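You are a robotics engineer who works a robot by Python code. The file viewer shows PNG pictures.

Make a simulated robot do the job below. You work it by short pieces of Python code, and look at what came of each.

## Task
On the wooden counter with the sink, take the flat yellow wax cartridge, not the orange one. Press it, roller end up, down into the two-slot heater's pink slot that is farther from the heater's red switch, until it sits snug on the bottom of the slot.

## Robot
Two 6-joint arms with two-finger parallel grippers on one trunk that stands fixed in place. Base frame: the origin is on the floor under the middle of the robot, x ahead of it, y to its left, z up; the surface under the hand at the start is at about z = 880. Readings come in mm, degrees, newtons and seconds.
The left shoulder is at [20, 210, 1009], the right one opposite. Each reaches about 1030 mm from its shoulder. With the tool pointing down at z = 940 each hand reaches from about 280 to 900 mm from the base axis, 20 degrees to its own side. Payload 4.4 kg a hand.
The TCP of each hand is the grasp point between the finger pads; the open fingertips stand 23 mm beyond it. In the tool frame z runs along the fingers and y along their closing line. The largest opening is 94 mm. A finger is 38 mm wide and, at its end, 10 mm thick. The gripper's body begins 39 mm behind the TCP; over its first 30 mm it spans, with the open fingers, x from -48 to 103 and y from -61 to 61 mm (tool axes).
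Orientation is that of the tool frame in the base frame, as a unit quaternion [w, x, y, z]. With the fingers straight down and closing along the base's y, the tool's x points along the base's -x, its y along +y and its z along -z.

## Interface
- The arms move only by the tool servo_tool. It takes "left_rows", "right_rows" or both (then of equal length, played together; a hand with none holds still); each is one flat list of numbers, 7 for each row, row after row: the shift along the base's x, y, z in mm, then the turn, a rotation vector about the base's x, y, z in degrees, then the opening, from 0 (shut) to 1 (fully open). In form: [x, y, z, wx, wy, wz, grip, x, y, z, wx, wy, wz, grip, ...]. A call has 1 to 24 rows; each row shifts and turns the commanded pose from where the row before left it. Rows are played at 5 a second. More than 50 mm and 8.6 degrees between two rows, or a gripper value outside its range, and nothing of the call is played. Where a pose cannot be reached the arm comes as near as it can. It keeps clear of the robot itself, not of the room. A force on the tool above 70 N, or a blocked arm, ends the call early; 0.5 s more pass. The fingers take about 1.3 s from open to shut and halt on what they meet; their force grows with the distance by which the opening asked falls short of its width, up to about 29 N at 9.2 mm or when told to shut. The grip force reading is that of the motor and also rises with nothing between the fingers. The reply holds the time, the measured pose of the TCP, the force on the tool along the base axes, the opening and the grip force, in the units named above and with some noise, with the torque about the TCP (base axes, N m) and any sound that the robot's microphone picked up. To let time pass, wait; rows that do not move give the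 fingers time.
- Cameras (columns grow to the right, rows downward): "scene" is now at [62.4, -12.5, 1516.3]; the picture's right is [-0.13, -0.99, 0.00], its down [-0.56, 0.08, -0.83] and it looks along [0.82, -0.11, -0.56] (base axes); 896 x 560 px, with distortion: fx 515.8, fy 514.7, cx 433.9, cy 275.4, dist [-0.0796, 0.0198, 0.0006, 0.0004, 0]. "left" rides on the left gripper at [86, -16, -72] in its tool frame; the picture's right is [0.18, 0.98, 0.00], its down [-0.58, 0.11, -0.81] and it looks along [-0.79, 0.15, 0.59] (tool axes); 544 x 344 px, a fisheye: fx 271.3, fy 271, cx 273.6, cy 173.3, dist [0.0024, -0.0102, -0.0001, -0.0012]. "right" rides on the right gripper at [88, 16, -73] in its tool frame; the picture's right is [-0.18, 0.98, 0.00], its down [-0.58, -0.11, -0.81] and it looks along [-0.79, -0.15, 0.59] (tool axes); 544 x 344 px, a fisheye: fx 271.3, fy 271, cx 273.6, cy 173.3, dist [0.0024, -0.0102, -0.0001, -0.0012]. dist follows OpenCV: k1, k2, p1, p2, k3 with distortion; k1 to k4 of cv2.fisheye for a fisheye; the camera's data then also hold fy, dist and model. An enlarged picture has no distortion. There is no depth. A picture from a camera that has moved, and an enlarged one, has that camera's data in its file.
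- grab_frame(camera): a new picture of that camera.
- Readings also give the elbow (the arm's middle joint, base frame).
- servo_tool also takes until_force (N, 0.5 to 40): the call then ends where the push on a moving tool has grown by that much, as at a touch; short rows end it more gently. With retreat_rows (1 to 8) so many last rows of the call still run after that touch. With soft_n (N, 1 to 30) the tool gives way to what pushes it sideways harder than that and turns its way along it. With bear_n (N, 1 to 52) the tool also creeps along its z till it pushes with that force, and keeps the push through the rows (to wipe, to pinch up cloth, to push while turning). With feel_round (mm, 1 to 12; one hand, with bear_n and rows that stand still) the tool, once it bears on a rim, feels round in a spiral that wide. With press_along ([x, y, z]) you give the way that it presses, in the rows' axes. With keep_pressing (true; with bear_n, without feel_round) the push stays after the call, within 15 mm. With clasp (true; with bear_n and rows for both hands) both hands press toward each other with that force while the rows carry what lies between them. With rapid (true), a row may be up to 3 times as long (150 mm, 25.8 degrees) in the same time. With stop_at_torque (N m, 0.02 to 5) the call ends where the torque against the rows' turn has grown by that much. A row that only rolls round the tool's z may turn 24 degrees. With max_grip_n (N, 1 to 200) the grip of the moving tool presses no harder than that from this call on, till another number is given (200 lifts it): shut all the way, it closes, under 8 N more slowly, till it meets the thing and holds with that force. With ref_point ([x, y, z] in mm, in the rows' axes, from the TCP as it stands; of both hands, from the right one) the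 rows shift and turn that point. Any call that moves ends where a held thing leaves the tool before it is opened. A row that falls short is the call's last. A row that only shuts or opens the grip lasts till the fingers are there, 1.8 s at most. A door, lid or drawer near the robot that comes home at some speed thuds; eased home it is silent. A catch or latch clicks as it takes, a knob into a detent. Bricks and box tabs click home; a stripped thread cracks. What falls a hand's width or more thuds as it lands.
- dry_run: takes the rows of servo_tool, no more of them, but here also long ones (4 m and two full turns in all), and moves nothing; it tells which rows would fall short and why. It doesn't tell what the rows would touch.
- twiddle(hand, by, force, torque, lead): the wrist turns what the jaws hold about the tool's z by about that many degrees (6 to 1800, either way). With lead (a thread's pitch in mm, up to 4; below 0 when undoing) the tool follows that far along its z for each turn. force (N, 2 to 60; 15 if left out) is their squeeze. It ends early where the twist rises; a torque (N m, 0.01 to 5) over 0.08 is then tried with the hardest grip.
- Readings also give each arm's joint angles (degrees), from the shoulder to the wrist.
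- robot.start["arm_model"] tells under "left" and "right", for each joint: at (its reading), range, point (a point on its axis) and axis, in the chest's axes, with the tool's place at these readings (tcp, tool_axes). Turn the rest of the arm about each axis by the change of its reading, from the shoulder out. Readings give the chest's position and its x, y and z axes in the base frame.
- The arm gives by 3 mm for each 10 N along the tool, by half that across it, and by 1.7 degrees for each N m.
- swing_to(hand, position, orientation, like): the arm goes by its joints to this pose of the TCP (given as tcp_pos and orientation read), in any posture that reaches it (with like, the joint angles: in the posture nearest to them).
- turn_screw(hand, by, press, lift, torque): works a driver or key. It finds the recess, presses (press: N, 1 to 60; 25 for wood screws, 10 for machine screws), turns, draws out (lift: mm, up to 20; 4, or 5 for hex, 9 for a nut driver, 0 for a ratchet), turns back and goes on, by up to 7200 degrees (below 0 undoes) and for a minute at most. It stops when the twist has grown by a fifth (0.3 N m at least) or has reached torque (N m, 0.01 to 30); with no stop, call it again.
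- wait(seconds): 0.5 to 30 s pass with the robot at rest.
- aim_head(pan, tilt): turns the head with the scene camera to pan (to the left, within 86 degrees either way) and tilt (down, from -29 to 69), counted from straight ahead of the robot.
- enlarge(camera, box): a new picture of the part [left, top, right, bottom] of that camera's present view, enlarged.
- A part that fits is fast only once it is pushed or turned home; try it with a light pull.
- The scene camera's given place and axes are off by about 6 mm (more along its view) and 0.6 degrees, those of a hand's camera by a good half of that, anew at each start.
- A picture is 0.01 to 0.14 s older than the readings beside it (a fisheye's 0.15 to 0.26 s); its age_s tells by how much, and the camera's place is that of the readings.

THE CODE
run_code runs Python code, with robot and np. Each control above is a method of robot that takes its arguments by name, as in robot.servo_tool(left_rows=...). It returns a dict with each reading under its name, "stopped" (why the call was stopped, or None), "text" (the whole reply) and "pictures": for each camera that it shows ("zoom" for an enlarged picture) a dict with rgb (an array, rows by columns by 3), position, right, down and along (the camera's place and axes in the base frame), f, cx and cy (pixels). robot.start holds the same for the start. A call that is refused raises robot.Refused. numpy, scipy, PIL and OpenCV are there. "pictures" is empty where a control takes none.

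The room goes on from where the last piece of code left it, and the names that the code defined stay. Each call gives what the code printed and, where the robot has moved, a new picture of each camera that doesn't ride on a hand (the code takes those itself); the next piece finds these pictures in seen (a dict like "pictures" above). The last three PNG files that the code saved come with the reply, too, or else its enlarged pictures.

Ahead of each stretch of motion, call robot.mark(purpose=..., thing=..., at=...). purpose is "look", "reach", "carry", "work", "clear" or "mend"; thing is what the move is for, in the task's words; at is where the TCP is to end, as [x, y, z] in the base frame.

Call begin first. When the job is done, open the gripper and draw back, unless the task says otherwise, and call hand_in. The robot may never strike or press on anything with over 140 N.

Request:
begin()

```text
The code runs in /workdir/runs/start0.
t: 0.0
left_tcp_pos: [687.0, 214.3, 1162.5]
left_orientation: [0.0, 0.001, 1.0, -0.001]
left_ft_force: [-0.7, -0.6, 0.2]
left_torque: [0.0, 0.02, -0.01]
left_grip_width: 93.9
left_finger_force: 0.0
left_joint angles: [-14.9, 34.7, 0.0, 72.6, -19.6, 78.7, 19.8]
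left_elbow: [310.0, 258.9, 1372.6]
right_tcp_pos: [658.7, -204.4, 1204.1]
right_orientation: [0.001, 0.0, 1.0, 0.0]
right_ft_force: [0.6, -0.1, 0.4]
right_torque: [0.0, -0.02, 0.02]
right_grip_width: 94.1
right_finger_force: 0.0
right_joint angles: [-17.6, 30.7, 0.0, 74.3, -19.3, 81.9, 21.5]
right_elbow: [281.5, -259.5, 1393.6]
chest position: [0.6, -0.2, 1008.9]
chest axes: [[1.0, 0.0, 0.0], [0.0, 1.0, 0.0], [0.0, 0.0, 1.0]]
head pan, tilt: [-7.7, 34.3]
at 0 s; pictures: scene
```

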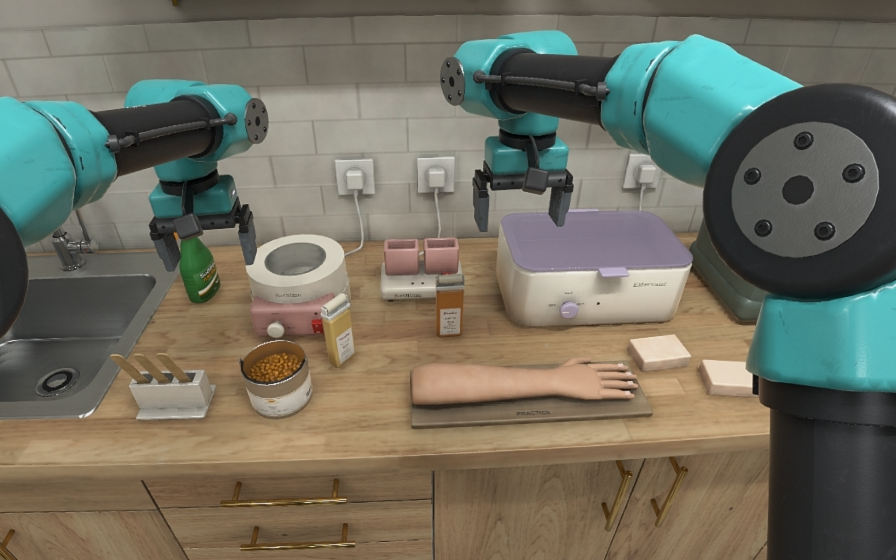

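```python
from PIL import Image
import cv2
def sv(p,name,s=1):
    im=Image.fromarray(np.asarray(p['rgb']).astype('uint8'))
    if s!=1: im=im.resize((im.width*s,im.height*s),Image.BICUBIC)
    im.save(name)
def meta(p): return {k:v for k,v in p.items() if k!='rgb'}
print(robot.start.keys())
print(meta(robot.start['pictures']['scene']))
print(robot.start['arm_model'])
z1=robot.enlarge(camera='scene',box=[360,220,490,345])['pictures']['zoom']; sv(z1,'z1.png'); print(meta(z1),z1['rgb'].shape)
z2=robot.enlarge(camera='scene',box=[290,280,390,380])['pictures']['zoom']; sv(z2,'z2.png'); print(meta(z2),z2['rgb'].shape)
```

```text
dict_keys(['stopped', 'text', 't', 'left_tcp_pos', 'left_orientation', 'left_ft_force', 'left_torque', 'left_grip_width', 'left_finger_force', 'left_joint angles', 'left_elbow', 'right_tcp_pos', 'right_orientation', 'right_ft_force', 'right_torque', 'right_grip_width', 'right_finger_force', 'right_joint angles', 'right_elbow', 'chest position', 'chest axes', 'head pan, tilt', 'pictures', 'arm_model'])
{'position': array([  62.4,  -12.5, 1516.3]), 'right': array([-0.1336, -0.991 ,  0.    ]), 'down': array([-0.5579,  0.0752, -0.8265]), 'along': array([ 0.8191, -0.1105, -0.5629]), 'f': 515.8, 'cx': 433.9, 'cy': 275.4, 'fy': 514.7, 'dist': array([-0.0796,  0.0198,  0.0006,  0.0004,  0.    ]), 'model': 'radial', 'age_s': 0.043}
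{'left': {'at': [-14.94, 34.72, 0.0, 72.59, -19.63, 78.68, 19.78], 'range': [[-129.0, 129.0], [-84.0, 118.0], [0.0, 0.0], [2.0, 147.0], [-164.0, 164.0], [-115.0, 115.0], [-172.0, 172.0]], 'point': [[20.0, 148.4, -167.7], [20.0, 209.6, 0.0], [97.2, 229.8, 115.4], [309.9, 260.7, 365.6], [431.1, 231.7, 380.3], [687.4, 214.2, 331.1], [687.4, 214.0, 261.1]], 'axis': [[0.0, 0.3429, 0.9394], [0.2578, 0.9076, -0.3313], [0.0, 0.0, 0.0], [0.2578, 0.9076, -0.3313], [-0.9224, 0.3332, 0.1951], [0.3394, 0.9406, -0.0019], [-0.0005, 0.0022, 1.0]], 'slides': [False, False, False, False, False, False, False], 'tcp': [687.5, 213.8, 154.1], 'tool_axes': [[-1.0, 0.0011, -0.0005], [0.0011, 1.0, -0.0022], [0.0005, -0.0022, -1.0]]}, 'right': {'at': [-17.64, 30.66, 0.0, 74.27, -19.27, 81.86, 21.54], 'range': [[-129.0, 129.0], [-84.0, 118.0], [0.0, 0.0], [2.0, 147.0], [-164.0, 164.0], [-115.0, 115.0], [-172.0, 172.0]], 'point': [[20.0, -148.4, -167.7], [20.0, -209.6, 0.0], [88.2, -230.6, 120.8], [280.9, -262.4, 386.7], [400.1, -229.9, 408.2], [657.9, -204.1, 372.5], [657.9, -204.1, 302.5]], 'axis': [[0.0, 0.3429, -0.9394], [-0.3031, 0.8952, 0.3268], [0.0, 0.0, 0.0], [-0.3031, 0.8952, 0.3268], [0.9208, 0.3635, -0.1416], [-0.3672, 0.9302, 0.0], [-0.0001, 0.0, -1.0]], 'slides': [False, False, False, False, False, False, False], 'tcp': [657.9, -204.1, 195.5], 'tool_axes': [[-1.0, 0.0, 0.0001], [0.0, 1.0, 0.0], [-0.0001, 0.0, -1.0]]}}
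{'position': array([  62.4,  -12.5, 1516.3]), 'right': array([-0.1336, -0.991 ,  0.    ]), 'down': array([-0.5579,  0.0752, -0.8265]), 'along': array([ 0.8191, -0.1105, -0.5629]), 'f': 2313.0, 'cx': 488.0, 'cy': 249.7, 'age_s': 0.043} (563, 896, 3)
{'position': array([  62.4,  -12.5, 1516.3]), 'right': array([-0.1336, -0.991 ,  0.    ]), 'down': array([-0.5579,  0.0752, -0.8265]), 'along': array([ 0.8191, -0.1105, -0.5629]), 'f': 2873.4, 'cx': 974.8, 'cy': -26.0, 'age_s': 0.043} (563, 896, 3)
at 0 s; pictures: z1.png, z2.png
```

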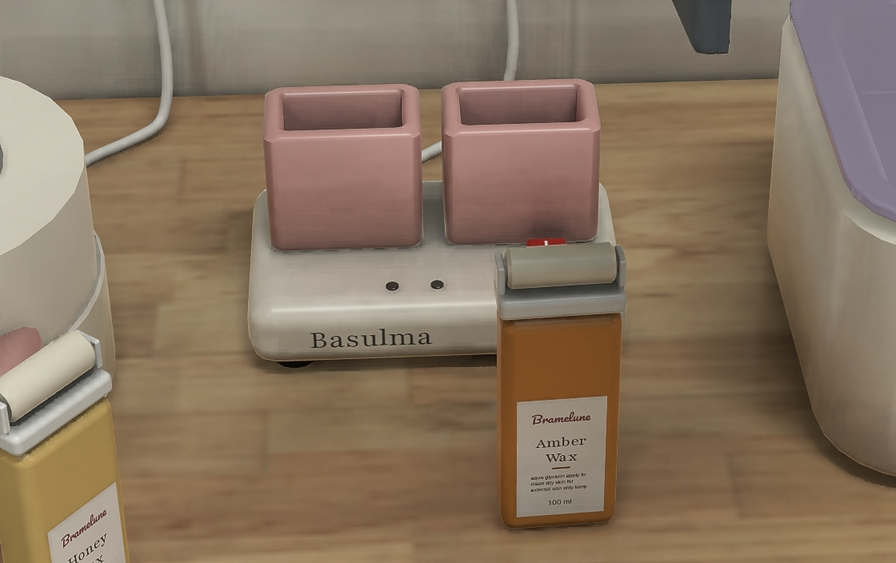

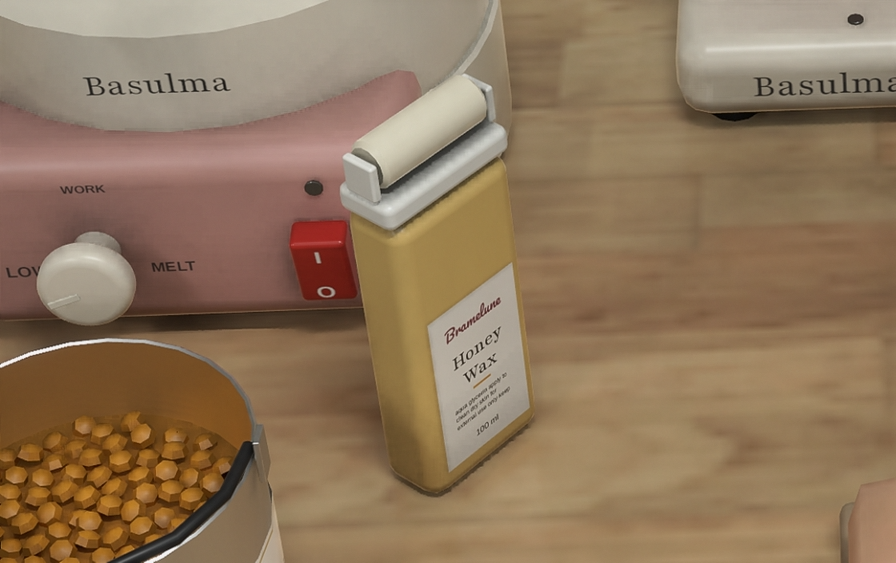

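```python
L0=robot.grab_frame(camera='left')['pictures']['left']; sv(L0,'L0.png',2); print(meta(L0))
R0=robot.grab_frame(camera='right')['pictures']['right']; sv(R0,'R0.png',2); print(meta(R0))
```

```text
{'position': array([ 600.2,  196.6, 1235.2]), 'right': array([-1.824e-01,  9.832e-01, -9.000e-04]), 'down': array([0.5821, 0.1087, 0.8059]), 'along': array([ 0.7924,  0.1465, -0.5921]), 'f': 271.3, 'cx': 273.6, 'cy': 173.3, 'fy': 271.0, 'dist': array([ 0.0024, -0.0102, -0.0001, -0.0012]), 'model': 'fisheye', 'age_s': 0.186}
{'position': array([ 568.8, -186.5, 1277.7]), 'right': array([0.1821, 0.9833, 0.    ]), 'down': array([ 0.5818, -0.1078,  0.8061]), 'along': array([ 0.7926, -0.1468, -0.5918]), 'f': 271.3, 'cx': 273.6, 'cy': 173.3, 'fy': 271.0, 'dist': array([ 0.0024, -0.0102, -0.0001, -0.0012]), 'model': 'fisheye', 'age_s': 0.162}
at 0 s; pictures: L0.png, R0.png
```

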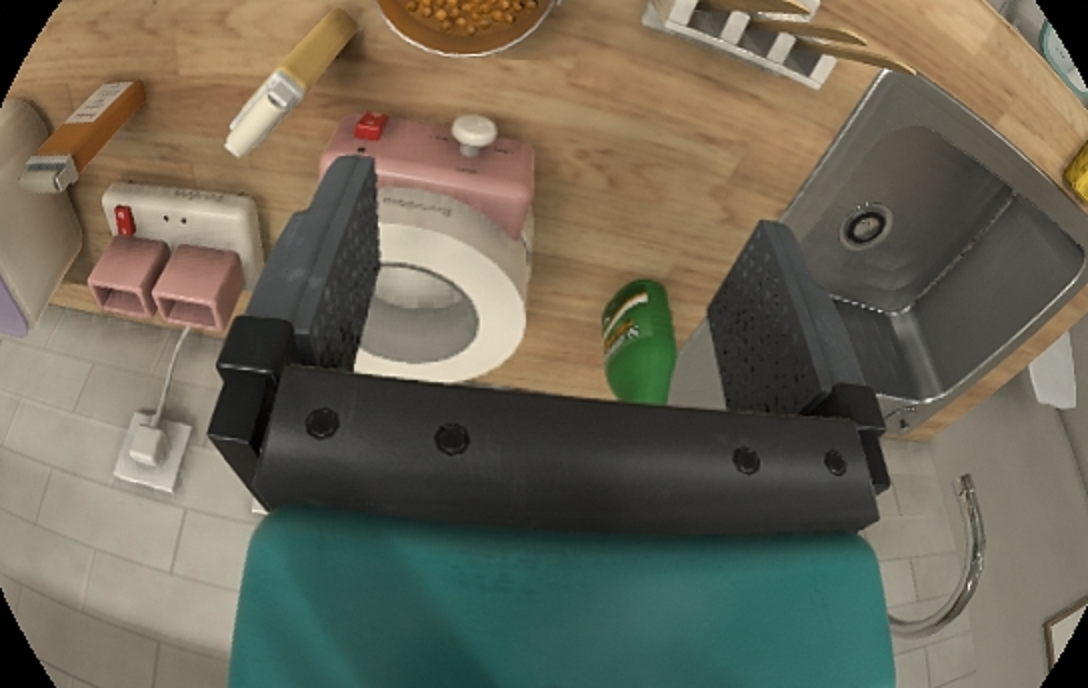

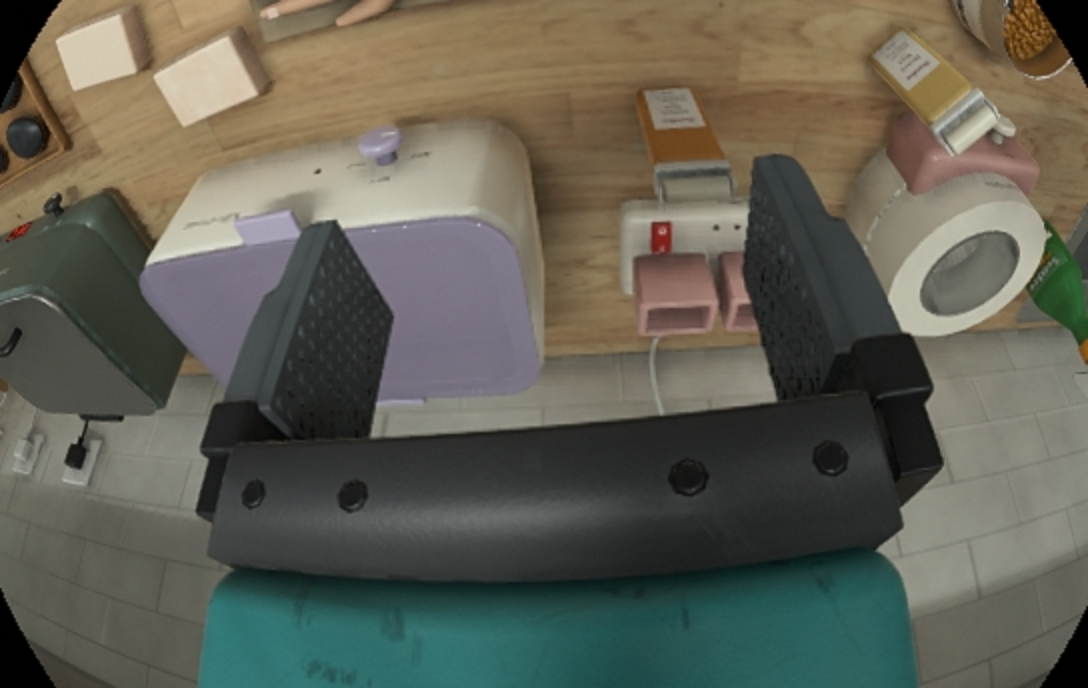

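```python
def enl(cam,box,name):
    p=robot.enlarge(camera=cam,box=box)['pictures']['zoom']; sv(p,name); print(name,meta(p),p['rgb'].shape); return p
Lc=enl('left',[100,0,200,85],'Lc.png')
Rc=enl('right',[425,5,520,85],'Rc.png')
Sc=enl('scene',[300,285,380,375],'Sc.png')
```

```text
Lc.png {'position': array([ 600.2,  196.6, 1235.2]), 'right': array([-1.824e-01,  9.832e-01, -9.000e-04]), 'down': array([0.5821, 0.1087, 0.8059]), 'along': array([ 0.7924,  0.1465, -0.5921]), 'f': 876.5, 'cx': 796.9, 'cy': 821.9, 'age_s': 0.186} (544, 544, 3)
Rc.png {'position': array([ 568.8, -186.5, 1277.7]), 'right': array([0.1821, 0.9833, 0.    ]), 'down': array([ 0.5818, -0.1078,  0.8061]), 'along': array([ 0.7926, -0.1468, -0.5918]), 'f': 520.5, 'cx': -339.6, 'cy': 672.9, 'age_s': 0.162} (544, 544, 3)
Sc.png {'position': array([  62.4,  -12.5, 1516.3]), 'right': array([-0.1336, -0.991 ,  0.    ]), 'down': array([-0.5579,  0.0752, -0.8265]), 'along': array([ 0.8191, -0.1105, -0.5629]), 'f': 3195.4, 'cx': 1033.5, 'cy': -59.9, 'age_s': 0.043} (563, 896, 3)
at 0 s; pictures: Lc.png, Rc.png, Sc.png
```

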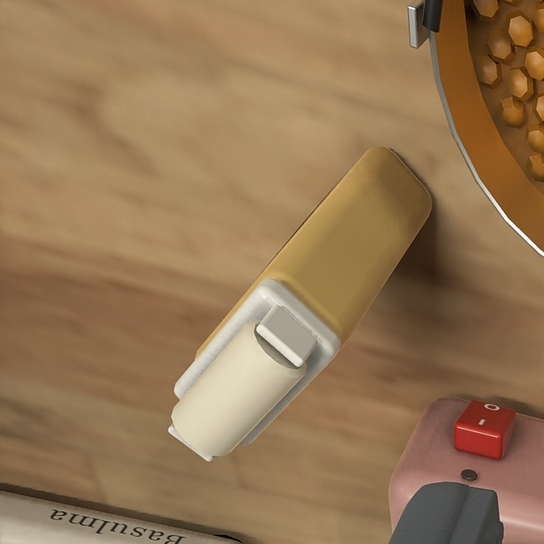

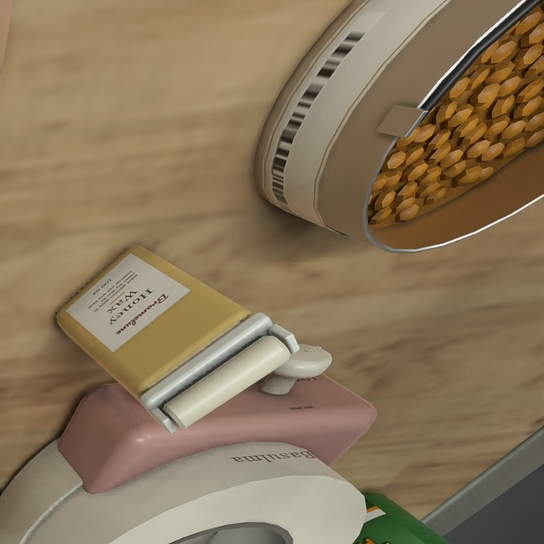

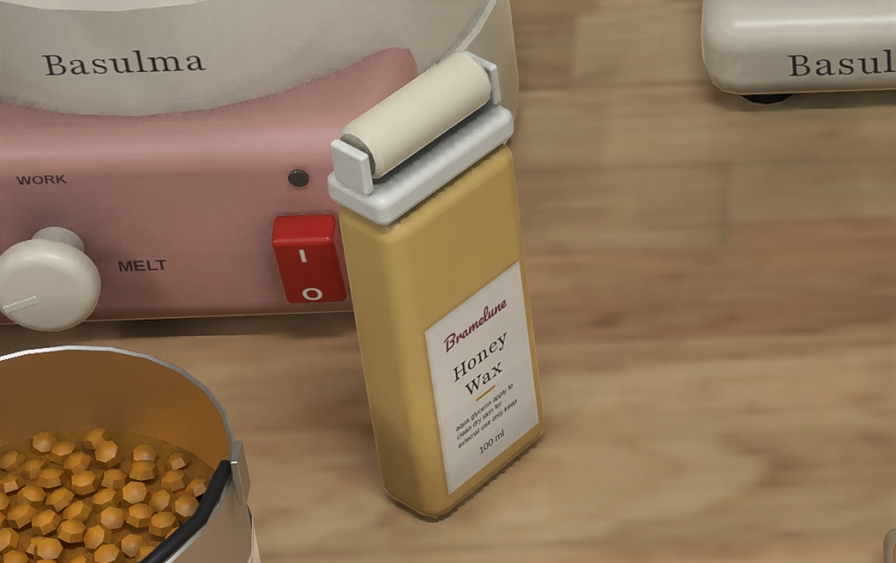

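```python
Lh=enl('left',[38,85,138,172],'Lh.png')
Rh=enl('right',[302,90,388,175],'Rh.png')
Sh=enl('scene',[375,230,470,305],'Sh.png')
```

```text
Lh.png {'position': array([ 600.2,  196.6, 1235.2]), 'right': array([-1.824e-01,  9.832e-01, -9.000e-04]), 'down': array([0.5821, 0.1087, 0.8059]), 'along': array([ 0.7924,  0.1465, -0.5921]), 'f': 756.9, 'cx': 957.0, 'cy': 453.3, 'age_s': 0.186} (544, 544, 3)
Rh.png {'position': array([ 568.8, -186.5, 1277.7]), 'right': array([0.1821, 0.9833, 0.    ]), 'down': array([ 0.5818, -0.1078,  0.8061]), 'along': array([ 0.7926, -0.1468, -0.5918]), 'f': 1511.8, 'cx': -158.7, 'cy': 522.6, 'age_s': 0.162} (544, 544, 3)
Sh.png {'position': array([  62.4,  -12.5, 1516.3]), 'right': array([-0.1336, -0.991 ,  0.    ]), 'down': array([-0.5579,  0.0752, -0.8265]), 'along': array([ 0.8191, -0.1105, -0.5629]), 'f': 3859.6, 'cx': 533.5, 'cy': 341.0, 'age_s': 0.043} (563, 896, 3)
at 0 s; pictures: Lh.png, Rh.png, Sh.png
```

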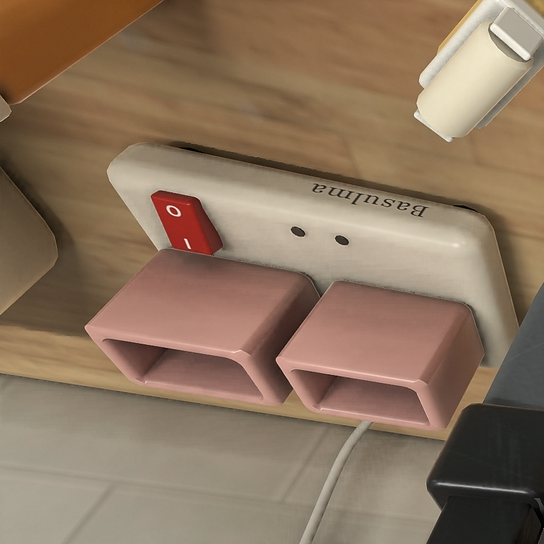

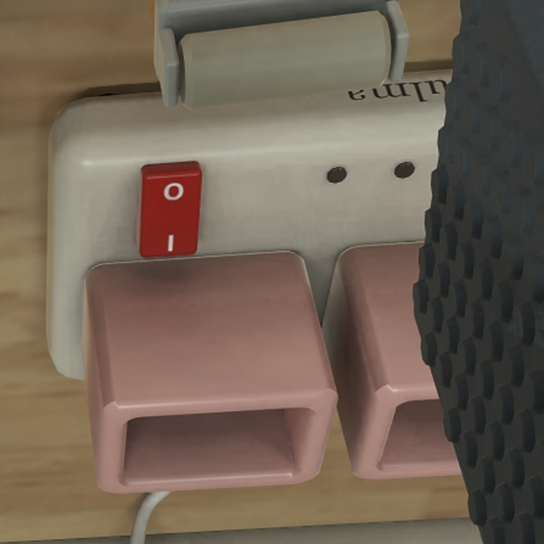

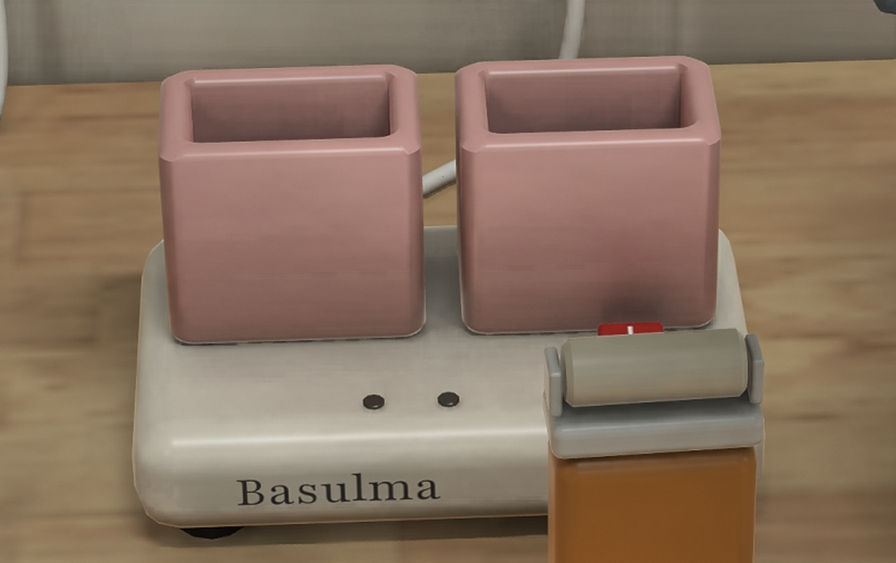

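```python
from scipy.optimize import least_squares
from scipy.spatial.transform import Rotation as Ro
np.set_printoptions(precision=2,suppress=True)
def ray(p,uv):
    u,v=uv
    if 'model' in p:
        K=np.array([[p['f'],0,p['cx']],[0,p['fy'],p['cy']],[0,0,1]])
        pt=np.array([[[u,v]]],float)
        if p['model']=='fisheye': x,y=cv2.fisheye.undistortPoints(pt,K,np.array(p['dist']))[0,0]
        else: x,y=cv2.undistortPoints(pt,K,np.array(p['dist']))[0,0]
    else: x=(u-p['cx'])/p['f']; y=(v-p['cy'])/p['f']
    d=x*np.array(p['right'])+y*np.array(p['down'])+np.array(p['along'])
    return np.array(p['position'],float),d/np.linalg.norm(d)
def proj(p,X):
    X=np.atleast_2d(np.array(X,float))-p['position']
    c=X@np.linalg.inv(np.array([p['right'],p['down'],p['along']]))
    if 'model' in p:
        K=np.array([[p['f'],0,p['cx']],[0,p['fy'],p['cy']],[0,0,1]])
        if p['model']=='fisheye': r=cv2.fisheye.projectPoints(c.reshape(-1,1,3),np.zeros(3),np.zeros(3),K,np.array(p['dist']))[0]
        else: r=cv2.projectPoints(c.reshape(-1,1,3),np.zeros(3),np.zeros(3),K,np.array(p['dist']))[0]
        return r.reshape(-1,2)
    return np.c_[p['f']*c[:,0]/c[:,2]+p['cx'],p['f']*c[:,1]/c[:,2]+p['cy']]
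def onz(p,uv,z):
    o,d=ray(p,uv); return o+d*(z-o[2])/d[2]
def tri(obs):
    A=np.zeros((3,3));b=np.zeros(3);rs=[ray(p,uv) for p,uv in obs]
    for o,d in rs:
        M=np.eye(3)-np.outer(d,d);A+=M;b+=M@o
    X=np.linalg.solve(A,b)
    return X,np.array([np.linalg.norm(np.cross(X-o,d)) for o,d in rs])
feat={
'led1':[(Sh,(373.5,401.5)),(Lh,(342,240)),(Rh,(404,169.5))],
'led2':[(Sh,(448.5,399.5)),(Lh,(297.5,231.5)),(Rh,(337,174.5))],
'swI':[(Sh,(630.5,331)),(Lh,(187,244)),(Rh,(170.5,243))],
'Rslot_front_right_notch':[(Sh,(706,144)),(Lh,(96,326)),(Rh,(113,403))],
'Rslot_front_left_notch':[(Sh,(470,151)),(Lh,(243,352)),(Rh,(327,389))],
'Lslot_front_right_notch':[(Sh,(410,154)),(Lh,(285,358)),(Rh,(385,385))],
'Lslot_front_left_notch':[(Sh,(171,161)),(Lh,(424,381))],
'potO':[(Sc,(312,294)),(Lc,(492,408))],
'potLED':[(Sc,(298,178)),(Lc,(469,475))],
'label_tl':[(Sc,(425.5,329)),(Rc,(191,290.5))],
'label_tr':[(Sc,(519,261.5)),(Rc,(113,352))],
'label_bl':[(Sc,(449,495)),(Rc,(131,252.5))],
'label_br':[(Sc,(539,424)),(Rc,(67,311))],
'ear_near_front':[(Sc,(364,158)),(Lc,(256,328)),(Rc,(298,346))],
}
for k,o in feat.items(): print(k,*tri(o))
for uv in [(388,497),(438,520),(543,437)]: print(onz(Sc,uv,880))
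```

```text
led1 [907.13 -76.4  915.3 ] [7.95 4.67 3.83]
led2 [905.68 -96.57 915.03] [7.93 4.53 3.95]
swI [ 917.3  -148.35  923.66] [8.11 4.63 3.99]
Rslot_front_right_notch [ 935.46 -171.97  970.29] [7.41 4.74 3.62]
Rslot_front_left_notch [ 937.47 -107.83  973.16] [7.08 4.21 3.61]
Lslot_front_right_notch [939.68 -90.95 972.27] [7.84 4.59 4.1 ]
Lslot_front_left_notch [958.84 -33.5  963.36] [4.27 4.27]
potO [808.43 106.04 892.42] [4.26 4.26]
potLED [814.07 105.11 931.63] [4.18 4.18]
label_tl [714.66  61.62 961.01] [1.78 1.78]
label_tr [739.75  37.33 960.49] [1.83 1.83]
label_bl [714.49  61.98 901.82] [2.28 2.28]
label_br [739.44  37.68 902.37] [2.68 2.68]
ear_near_front [ 724.64   79.32 1011.13] [8.3  4.96 5.16]
[736.42  80.02 880.  ]
[725.35  65.9  880.  ]
[755.23  36.56 880.  ]
at 0 s; pictures: none, as the robot has not moved
```

```python
Sr=enl('scene',[465,160,585,240],'Sr.png')
Sl=enl('scene',[140,195,265,280],'Sl.png')
Rf=enl('right',[110,55,450,230],'Rf.png')
```

```text
Sr.png {'position': array([  62.4,  -12.5, 1516.3]), 'right': array([-0.13, -0.99,  0.  ]), 'down': array([-0.56,  0.08, -0.83]), 'along': array([ 0.82, -0.11, -0.56]), 'f': 3567.3, 'cx': -187.6, 'cy': 808.5, 'age_s': 0.043} (563, 896, 3)
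Sl.png {'position': array([  62.4,  -12.5, 1516.3]), 'right': array([-0.13, -0.99,  0.  ]), 'down': array([-0.56,  0.08, -0.83]), 'along': array([ 0.82, -0.11, -0.56]), 'f': 3316.1, 'cx': 1967.1, 'cy': 533.2, 'age_s': 0.043} (563, 896, 3)
Rf.png {'position': array([ 568.8, -186.5, 1277.7]), 'right': array([0.18, 0.98, 0.  ]), 'down': array([ 0.58, -0.11,  0.81]), 'along': array([ 0.79, -0.15, -0.59]), 'f': 344.8, 'cx': 257.7, 'cy': 324.7, 'age_s': 0.162} (544, 544, 3)
at 0 s; pictures: Sr.png, Sl.png, Rf.png
```

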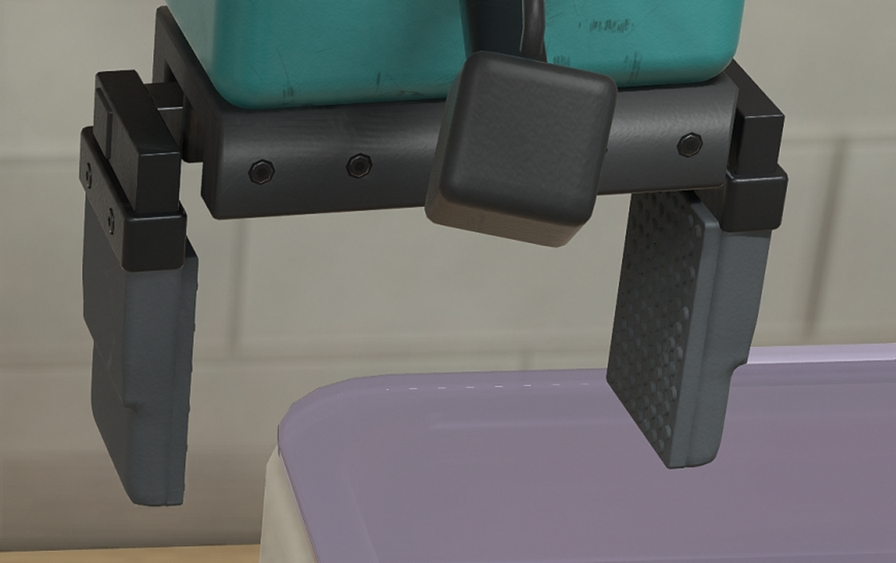

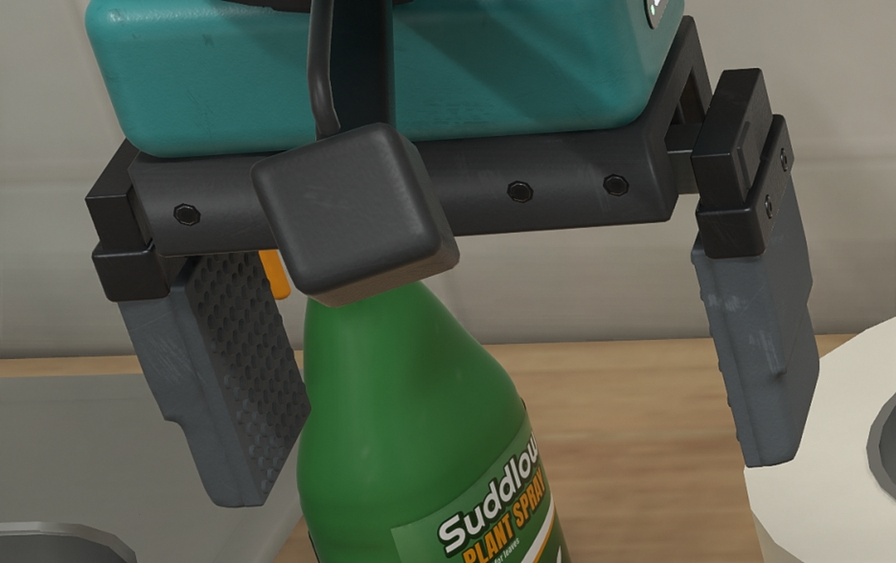

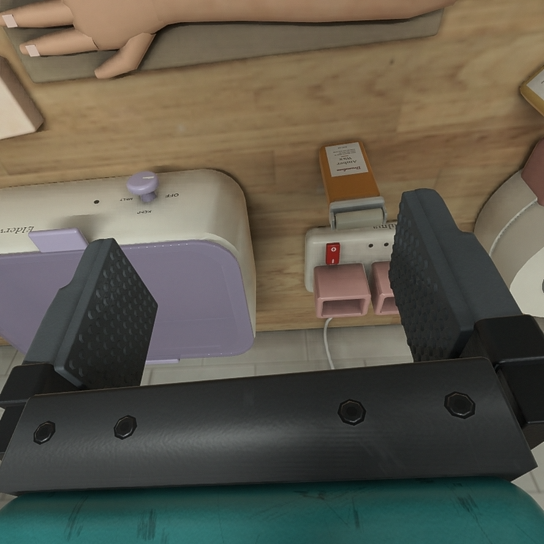

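```python
def q2R(q): return Ro.from_quat([q[1],q[2],q[3],q[0]]).as_matrix()
def R2q(R):
    x,y,z,w=Ro.from_matrix(R).as_quat(); return [w,x,y,z]
def pose(r,h): return np.array(r[h+'_tcp_pos'],float),q2R(r[h+'_orientation'])
S0=robot.start['pictures']['scene']
for p in (S0,z1,z2,Sc,Sh,Sr,Sl): p['cam']='S';p['shot']='S0'
for p in (L0,Lc,Lh): p['cam']='L';p['shot']='L0'
for p in (R0,Rc,Rh,Rf): p['cam']='R';p['shot']='R0'
PL=pose(robot.start,'left');PR=pose(robot.start,'right')
h=lambda U,V:((U+.5)/2-.5,(V+.5)/2-.5)
toolobs=[(Sr,PR,'so+',(261,172)),(Sr,PR,'si+',(358.5,166)),(Sr,PR,'so-',(690,145)),(Sr,PR,'fn+',(183,504)),(Sr,PR,'fn-',(668,467)),(Sr,PR,'ff-',(607,379)),
(Sl,PL,'so+',(187,215)),(Sl,PL,'si-',(520,192)),(Sl,PL,'so-',(616,185.5)),(Sl,PL,'fn+',(264,505)),(Sl,PL,'ff+',(311,408)),(Sl,PL,'fn-',(746,466)),
(Rf,PR,'so-',(44,432)),(Rf,PR,'si-',(125.5,426.5)),(Rf,PR,'si+',(351.5,411.5)),(Rf,PR,'so+',(459.5,404.5)),(Rf,PR,'fn-',(114,239)),(Rf,PR,'ff-',(158,305)),(Rf,PR,'fn+',(403,192)),
(L0,PL,'so-',h(322,422)),(L0,PL,'si-',h(452,439)),(L0,PL,'si+',h(747,460)),(L0,PL,'so+',h(835,462)),(L0,PL,'fn-',h(374,157)),(L0,PL,'fn+',h(760,221)),(L0,PL,'ff+',h(707,312))]
def corr(p,e,e2=None):
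    q=dict(p);A=np.array([p['right'],p['down'],p['along']]).T
    if e2 is not None: e=e+e2
    q['position']=p['position']+A@e[:3]
    B=A@Ro.from_rotvec(np.radians(e[3:])).as_matrix()
    q['right'],q['down'],q['along']=B.T
    return q
def toolpt(n,g):
    s=1 if n[2]=='+' else -1
    sx,a,b,sz,w,zt,hy=g
    return {'so':[sx,s*a,sz],'si':[sx,s*b,sz],'fn':[w,s*hy,zt],'ff':[-w,s*hy,zt]}[n[:2]]
def camdir(p,uv):
    o,d=ray(p,uv);A=np.array([p['right'],p['down'],p['along']]).T
    c=np.linalg.solve(A,d);c/=np.linalg.norm(c)
    a=np.cross(c,[0,1,0]);a/=np.linalg.norm(a);b=np.cross(c,a)
    return np.array([a,b])
def BA(feat,toolobs,verbose=True):
    names=list(feat);cams=['S','L','R']
    shots=sorted({p['shot'] for o in feat.values() for p,_ in o}|{t[0]['shot'] for t in toolobs})
    x0=np.r_[np.zeros(18),np.zeros(6*len(shots)),[31,40,22,-48,18,23,47],np.concatenate([tri(feat[n])[0] for n in names])]
    ns=18+6*len(shots)
    fo=[(i,p,camdir(p,uv)) for i,n in enumerate(names) for p,uv in feat[n]]
    to=[(p,P,n,camdir(p,uv)) for p,P,n,uv in toolobs]
    rep={p['shot']:p for _,p,_ in fo};rep.update({t[0]['shot']:t[0] for t in to})
    def unpack(x):
        E={c:x[6*i:6*i+6] for i,c in enumerate(cams)};Sx={s:x[18+6*i:24+6*i] for i,s in enumerate(shots)}
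        return E,Sx,x[ns:ns+7],x[ns+7:].reshape(-1,3)
    def res(x):
        E,Sx,g,X=unpack(x);r=[]
        C={}
        for s,p in rep.items():
            q=corr(p,E[p['cam']],Sx[s]);C[s]=(q['position'],np.array([q['right'],q['down'],q['along']]))
        for i,p,M in fo:
            o,A=C[p['shot']];r+=list(M@(A@(X[i]-o))/0.5)
        for p,P,n,M in to:
            o,A=C[p['shot']];r+=list(M@(A@(P[0]+P[1]@toolpt(n,g)-o))/(0.5 if n[0]=='s' else 0.8))
        r+=list(E['S']/[4,4,7,.4,.4,.4])+list(E['L']/[2.2,2.2,3.5,.25,.25,.25])+list(E['R']/[2.2,2.2,3.5,.25,.25,.25])
        for s in shots: r+=list(Sx[s]/([.4,.4,.4,.08,.08,.08] if s[0]!='S' else [.01]*6))
        r+=[(g[4]-18)/1.5,(g[5]-22.7)/.7,(g[6]-47)/.7]
        return np.array(r)
    s=least_squares(res,x0,loss='soft_l1',f_scale=1.5)
    E,Sx,g,X=unpack(s.x);r=res(s.x)
    if verbose:
        print(E,Sx,g);k=0
        for i,n in enumerate(names):
            m=len(feat[n]);print(n,X[i],r[k:k+2*m]*.5);k+=2*m
        print(r[k:k+2*len(to)])
    return E,Sx,g,dict(zip(names,X))
E,Sx,g,X=BA(feat,toolobs)
fix=lambda p:corr(p,E[p['cam']],Sx.get(p['shot']))
```

```text
{'S': array([-5.67, -0.94,  0.54, -0.22,  0.06,  0.28]), 'L': array([-2.02,  2.58, -8.13,  0.07, -0.07, -0.28]), 'R': array([-1.42,  0.09,  4.13, -0.21, -0.04, -0.27])} {'L0': array([-0.06,  0.07, -0.06,  0.01, -0.01, -0.02]), 'R0': array([-0.04,  0.  ,  0.04, -0.02, -0.  , -0.02]), 'S0': array([-0., -0.,  0., -0.,  0.,  0.])} [ 26.19  39.46  21.66 -47.75  18.5   22.93  47.74]
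led1 [903.78 -77.97 919.36] [-0.   -0.12  0.04 -0.1  -0.02 -0.02]
led2 [901.81 -97.87 919.64] [ 0.05  0.09 -0.01 -0.    0.06  0.09]
swI [ 911.92 -148.72  929.62] [ 0.   -0.28  0.08 -0.2  -0.04 -0.06]
Rslot_front_right_notch [ 928.63 -171.53  976.73] [-0.24 -0.12 -0.03 -0.38 -0.17  0.22]
Rslot_front_left_notch [ 932.35 -108.68  978.09] [-0.39  0.12 -0.17  0.34 -0.28 -0.22]
Lslot_front_right_notch [935.09 -92.05 976.76] [ 0.47 -0.04  0.16  0.23  0.26 -0.25]
Lslot_front_left_notch [941.92 -29.39 975.98] [-0.  0. -0.  0.]
potO [798.16 106.37 903.57] [-0.09  0.11 -0.11  0.1 ]
potLED [803.17 105.54 942.77] [-0.03  0.04 -0.04  0.04]
label_tl [723.77  67.03 949.52] [-0.24 -0.33 -0.19 -0.37]
label_tr [749.94  42.43 948.38] [-0.09 -0.12 -0.07 -0.12]
label_bl [723.86  67.35 888.74] [-0.16 -0.18 -0.13 -0.2 ]
label_br [749.88  42.72 888.65] [0.24 0.27 0.2  0.3 ]
ear_near_front [ 723.78   76.92 1010.84] [ 0.86  1.43  0.12 -0.01  0.47  3.91]
[ 0.07 -0.02 -0.06  0.01 -0.02 -0.13 -0.04  0.46  0.01  0.03  0.06  0.27
 -0.08 -0.06 -0.06 -0.28  0.06 -0.3   0.18  0.3  -0.38  0.03  0.25 -0.25
 -0.08  0.18  0.04  0.05 -0.19 -0.19 -0.05 -0.26  0.18  0.48  0.27  0.04
  0.18 -0.74  0.05 -0.22  0.    0.06  0.21 -0.12 -0.13 -0.28 -0.28 -0.21
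 -0.28  0.27  0.41  0.43]
at 0 s; pictures: none, as the robot has not moved
```

```python
feat.pop('ear_near_front')
E,Sx,g,X=BA(feat,toolobs,False)
print(E)
for k in X: print(k,X[k])
def Rz(a): return Ro.from_euler('z',a,degrees=True).as_matrix()
def box(c,R,hx,hy,z0,z1):
    P=[np.array(c)+R@np.array([sx*hx,sy*hy,z]) for z in (z0,z1) for sx,sy in ((1,1),(1,-1),(-1,-1),(-1,1))]
    return [(P[i],P[j]) for i,j in [(0,1),(1,2),(2,3),(3,0),(4,5),(5,6),(6,7),(7,4),(0,4),(1,5),(2,6),(3,7)]]
def over(p,segs,name,s=2,crop=None,raw=False):
    q=p if raw else fix(p);im=cv2.resize(np.ascontiguousarray(p['rgb']).astype('uint8'),None,fx=s,fy=s,interpolation=cv2.INTER_CUBIC)
    cols=[(255,0,0),(0,0,255),(0,200,0),(255,0,255),(0,255,255)]
    for k,sg in enumerate(segs):
        for a,b in sg:
            uv=(proj(q,np.linspace(a,b,8))+.5)*s-.5
            cv2.polylines(im,[np.round(uv*16).astype(np.int32)],False,cols[k%5],1,cv2.LINE_AA,4)
    if crop: im=im[crop[1]*s:crop[3]*s,crop[0]*s:crop[2]*s]
    Image.fromarray(im).save(name)
lc=np.mean([X[k] for k in X if k.startswith('label')],0);d=(X['label_tl']+X['label_bl']-X['label_tr']-X['label_br'])
yawc=np.degrees(np.arctan2(d[1],d[0]))-90;print(lc,yawc)
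cc=lc+Rz(yawc)@[11.7,0,0];cc[2]=880;print(cc)
def cart(c,R): return [box(c,R,11.5,25,0,107),box(c,R,12.5,26,107,116),box(c,R,7,25.5,116,133)]
over(Sc,cart(cc,Rz(yawc)),'a.png',crop=[250,20,650,550]);over(Lc,cart(cc,Rz(yawc)),'b.png',3,crop=[140,120,470,490]);over(Rc,cart(cc,Rz(yawc)),'c.png',3,crop=[30,220,340,460])
```

```text
{'S': array([-5.13, -0.93,  0.68, -0.22,  0.01,  0.28]), 'L': array([-2.06,  2.55, -8.08,  0.04, -0.03, -0.27]), 'R': array([-1.41,  0.17,  4.05, -0.19, -0.04, -0.2 ])}
led1 [904.09 -77.74 919.17]
led2 [902.13 -97.66 919.44]
swI [ 912.27 -148.54  929.35]
Rslot_front_right_notch [ 929.04 -171.42  976.45]
Rslot_front_left_notch [ 932.73 -108.53  977.87]
Lslot_front_right_notch [935.47 -91.89 976.55]
Lslot_front_left_notch [942.24 -29.18 975.81]
potO [798.48 106.56 903.3 ]
potLED [803.47 105.72 942.53]
label_tl [723.8   67.2  949.72]
label_tr [750.    42.62 948.53]
label_bl [723.89  67.57 888.95]
label_br [749.88  42.93 888.85]
[736.89  55.08 919.02] 46.67696968835736
[744.92  63.59 880.  ]
at 0 s; pictures: a.png, b.png, c.png
```

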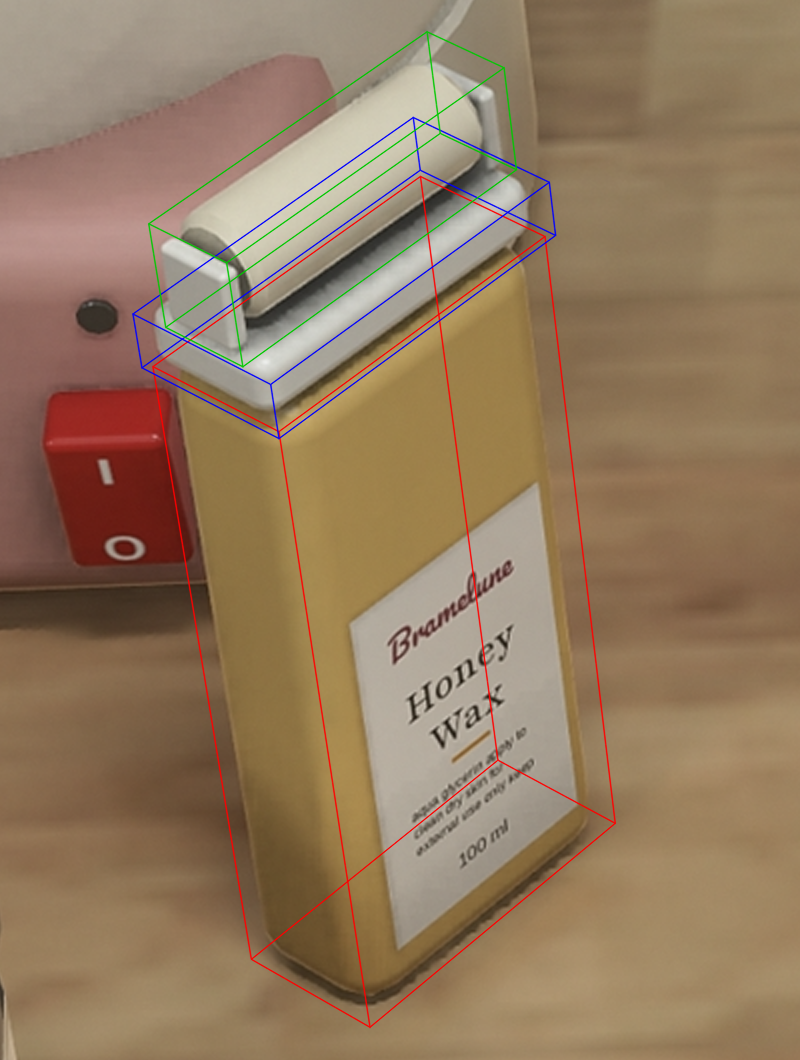

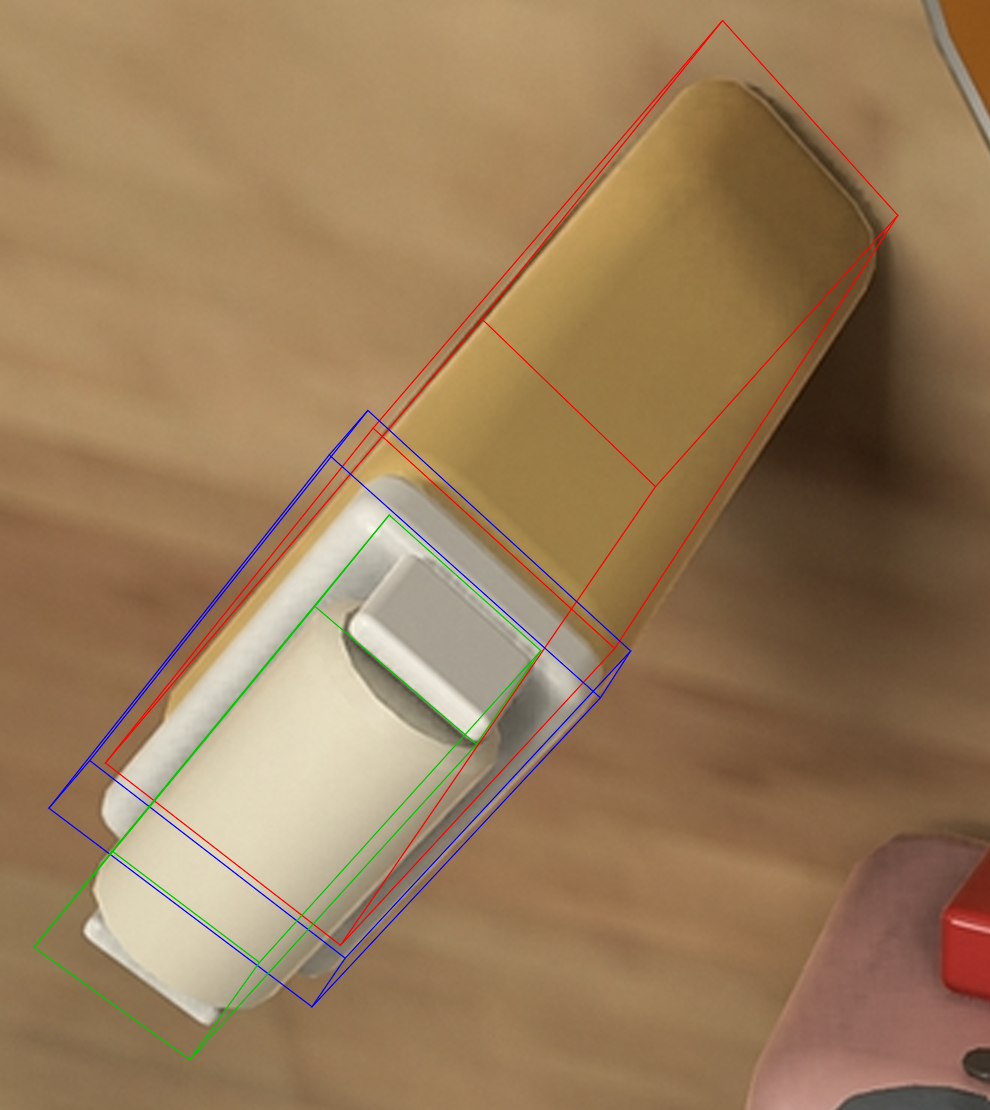

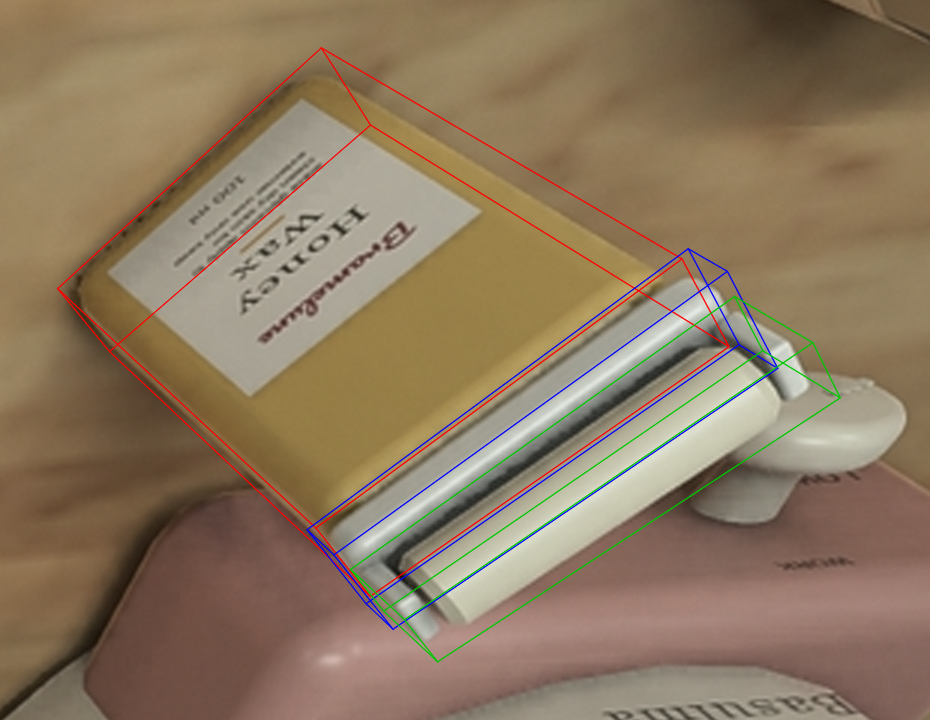

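```python
zt=977
for n,p,pts in [('Sh L',Sh,[(191,78),(390,71),(393,137),(191,145)]),('Sh R',Sh,[(484,69),(682,62),(690,128),(487,135)]),('Lh L',Lh,[(432,424),(311,410),(291,369),(417,387)]),('Lh R',Lh,[(264,401),(141,386),(99,337),(240,359)]),('Rh R',Rh,[(303,477),(121,487),(126,416),(312,404)])]:
    P=np.array([onz(fix(p),uv,zt) for uv in pts]);print(n,P.mean(0),np.linalg.norm(P-np.roll(P,-1,0),axis=1),np.degrees(np.arctan2(*(P[0]+P[3]-P[1]-P[2])[[1,0]]))-90)
print('orange top',tri([(fix(Sh),(755,338)),(fix(Rh),(170,103))]),tri([(fix(Sh),(551,350)),(fix(Rh),(396,80))]))
print('orange bottom',onz(fix(z1),(505,525),880),onz(fix(z1),(612,520),880))
print('tin',[onz(fix(Sc),uv,950) for uv in [(236,455),(100,348)]],tri([(fix(Sc),(239,446)),(fix(Lc),(412,46))]))
print('arm',[onz(fix(S0),uv,930) for uv in [(415,370),(500,370),(620,380)]])
print('paraffin',tri([(fix(S0),(569,311)),(fix(R0),h(380,140))]),tri([(fix(S0),(604,275)),(fix(R0),h(291,210))]))
print('wall',onz(fix(S0),(470,238),880))
print('pot', tri([(fix(S0),(295,258)),(fix(R0),h(970,275)),(fix(L0),h(408,311))]))
```

```text
Sh L [963.34 -63.19 977.  ] [54.62 34.82 53.95 35.19] -4.0657496479953465
Sh R [ 956.75 -142.9   977.  ] [54.73 35.02 54.58 34.84] -4.336948427869828
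Lh L [962.15 -65.58 977.  ] [61.44 35.54 59.   33.02] -1.6505633739490406
Lh R [ 956.39 -146.79  977.  ] [58.02 38.05 60.   35.23] -2.7093146451253887
Rh R [ 955.55 -141.06  977.  ] [57.89 35.83 55.59 36.45] -4.639776345060071
orange top (array([ 792.4 , -157.79, 1008.23]), array([0.38, 0.38])) (array([ 795.14, -110.16, 1007.75]), array([0.45, 0.45]))
orange bottom [ 782.44 -111.23  880.  ] [ 779.27 -155.69  880.  ]
tin [array([681.91, 114.04, 950.  ]), array([728.29, 152.46, 950.  ])] (array([672.51, 110.76, 961.79]), array([0.32, 0.32]))
arm [array([651.65, -55.96, 930.  ]), array([ 632.48, -189.63,  930.  ]), array([ 582.96, -370.43,  930.  ])]
paraffin (array([ 751.34, -346.8 ,  938.65]), array([0.58, 0.58])) (array([ 743.47, -392.95, 1016.83]), array([2.11, 2.11]))
wall [1130.69 -241.05  880.  ]
pot (array([914.16, 144.73, 989.84]), array([3.62, 0.36, 3.79]))
at 0 s; pictures: none, as the robot has not moved
```

```python
AM=robot.start['arm_model'];CH=np.array(robot.start['chest position'])
def fk(hd,q,pts=False):
    m=AM[hd];R=np.eye(3);t=np.zeros(3);P=[]
    for i in range(7):
        p=np.array(m['point'][i]);P.append(R@p+t+CH)
        if i==2: continue
        a=np.array(m['axis'][i]);Ri=Ro.from_rotvec(a/np.linalg.norm(a)*np.radians(q[i]-m['at'][i])).as_matrix()
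        t=R@(p-Ri@p)+t;R=R@Ri
    out=(R@np.array(m['tcp'])+t+CH,R@np.array(m['tool_axes']).T)
    return out+(np.array(P),) if pts else out
idx=[0,1,3,4,5,6]
def ik(hd,p,R,q0):
    rg=np.array(AM[hd]['range'])[idx]
    def f(x):
        q=np.zeros(7);q[idx]=x;pp,RR=fk(hd,q)
        return np.r_[pp-p,200*Ro.from_matrix(RR@R.T).as_rotvec()]
    s=least_squares(f,np.clip(np.array(q0)[idx],rg[:,0]+.01,rg[:,1]-.01),bounds=(rg[:,0],rg[:,1]),max_nfev=60)
    q=np.zeros(7);q[idx]=s.x;return q,np.linalg.norm(s.fun)
def allik(hd,p,R,n=24):
    rg=np.array(AM[hd]['range']);rs=np.random.RandomState(0);out=[]
    for _ in range(n):
        q,e=ik(hd,p,R,rs.uniform(rg[:,0],rg[:,1])*.7)
        if e<.5 and not any(np.abs(q-o).max()<2 for o in out): out.append(q)
    return out
def Rtool(yaw,pitch,up=True):
    c,s=np.cos(np.radians(pitch)),np.sin(np.radians(pitch))
    z=np.array([c,0,-s]);x=np.array([s,0,c])*(1 if up else -1)
    return Rz(yaw)@np.array([x,np.cross(z,x),z]).T
for hd in ('right','left'):
  for pit in (30,):
    for nm,p,y in [('grasp',[745,64,985],46.5),('above',[963,-63,1100],-4.6),('in',[963,-63,1015],-4.6)]:
        print(hd,pit,nm)
        for q in allik(hd,np.array(p),Rtool(y,pit)): print('   ',q,fk(hd,q,True)[2][[3,5]].ravel())
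```

```text
right 30 grasp
    [-17.28  49.77   0.    81.66  76.19  13.25  72.86] [ 386.83 -195.59 1302.28  639.49  -47.18 1073.51]
right 30 above
    [ -15.69   63.07    0.     52.68  -81.58   27.79 -106.94] [ 439.9  -159.23 1213.89  810.21  -50.71 1188.51]
    [-11.47  67.04   0.    26.25 134.69 -34.6   30.01] [ 458.29 -175.92 1175.25  810.22  -50.71 1188.52]
right 30 in
    [ -11.93   65.71    0.     59.05 -102.02   24.78  -86.31] [ 454.16 -176.87 1185.93  810.21  -50.71 1103.51]
    [-10.14  68.91   0.    33.36 124.43 -27.83  41.77] [ 464.66 -179.72 1158.22  810.22  -50.7  1103.51]
left 30 grasp
    [-22.32  53.29   0.    98.48 -96.78  69.63 -43.18] [ 390.04  151.44 1292.57  639.52  -47.18 1073.56]
    [-22.84  55.2    0.    74.73  91.97 -69.03 113.46] [ 396.02  140.81 1282.16  639.43  -47.14 1073.5 ]
left 30 above
    [ -23.67   74.82    0.     30.95  -58.53   31.36 -132.44] [ 443.74   63.57 1150.32  810.26  -50.65 1188.59]
left 30 in
    [ -19.75   73.91    0.     46.34  -84.88   23.15 -104.73] [ 454.14   94.13 1146.98  810.26  -50.68 1103.59]
    [-15.6   79.51   0.    16.82 140.23 -31.52  23.83] [ 470.62  106.67 1094.04  810.21  -50.71 1103.51]
at 0 s; pictures: none, as the robot has not moved
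```

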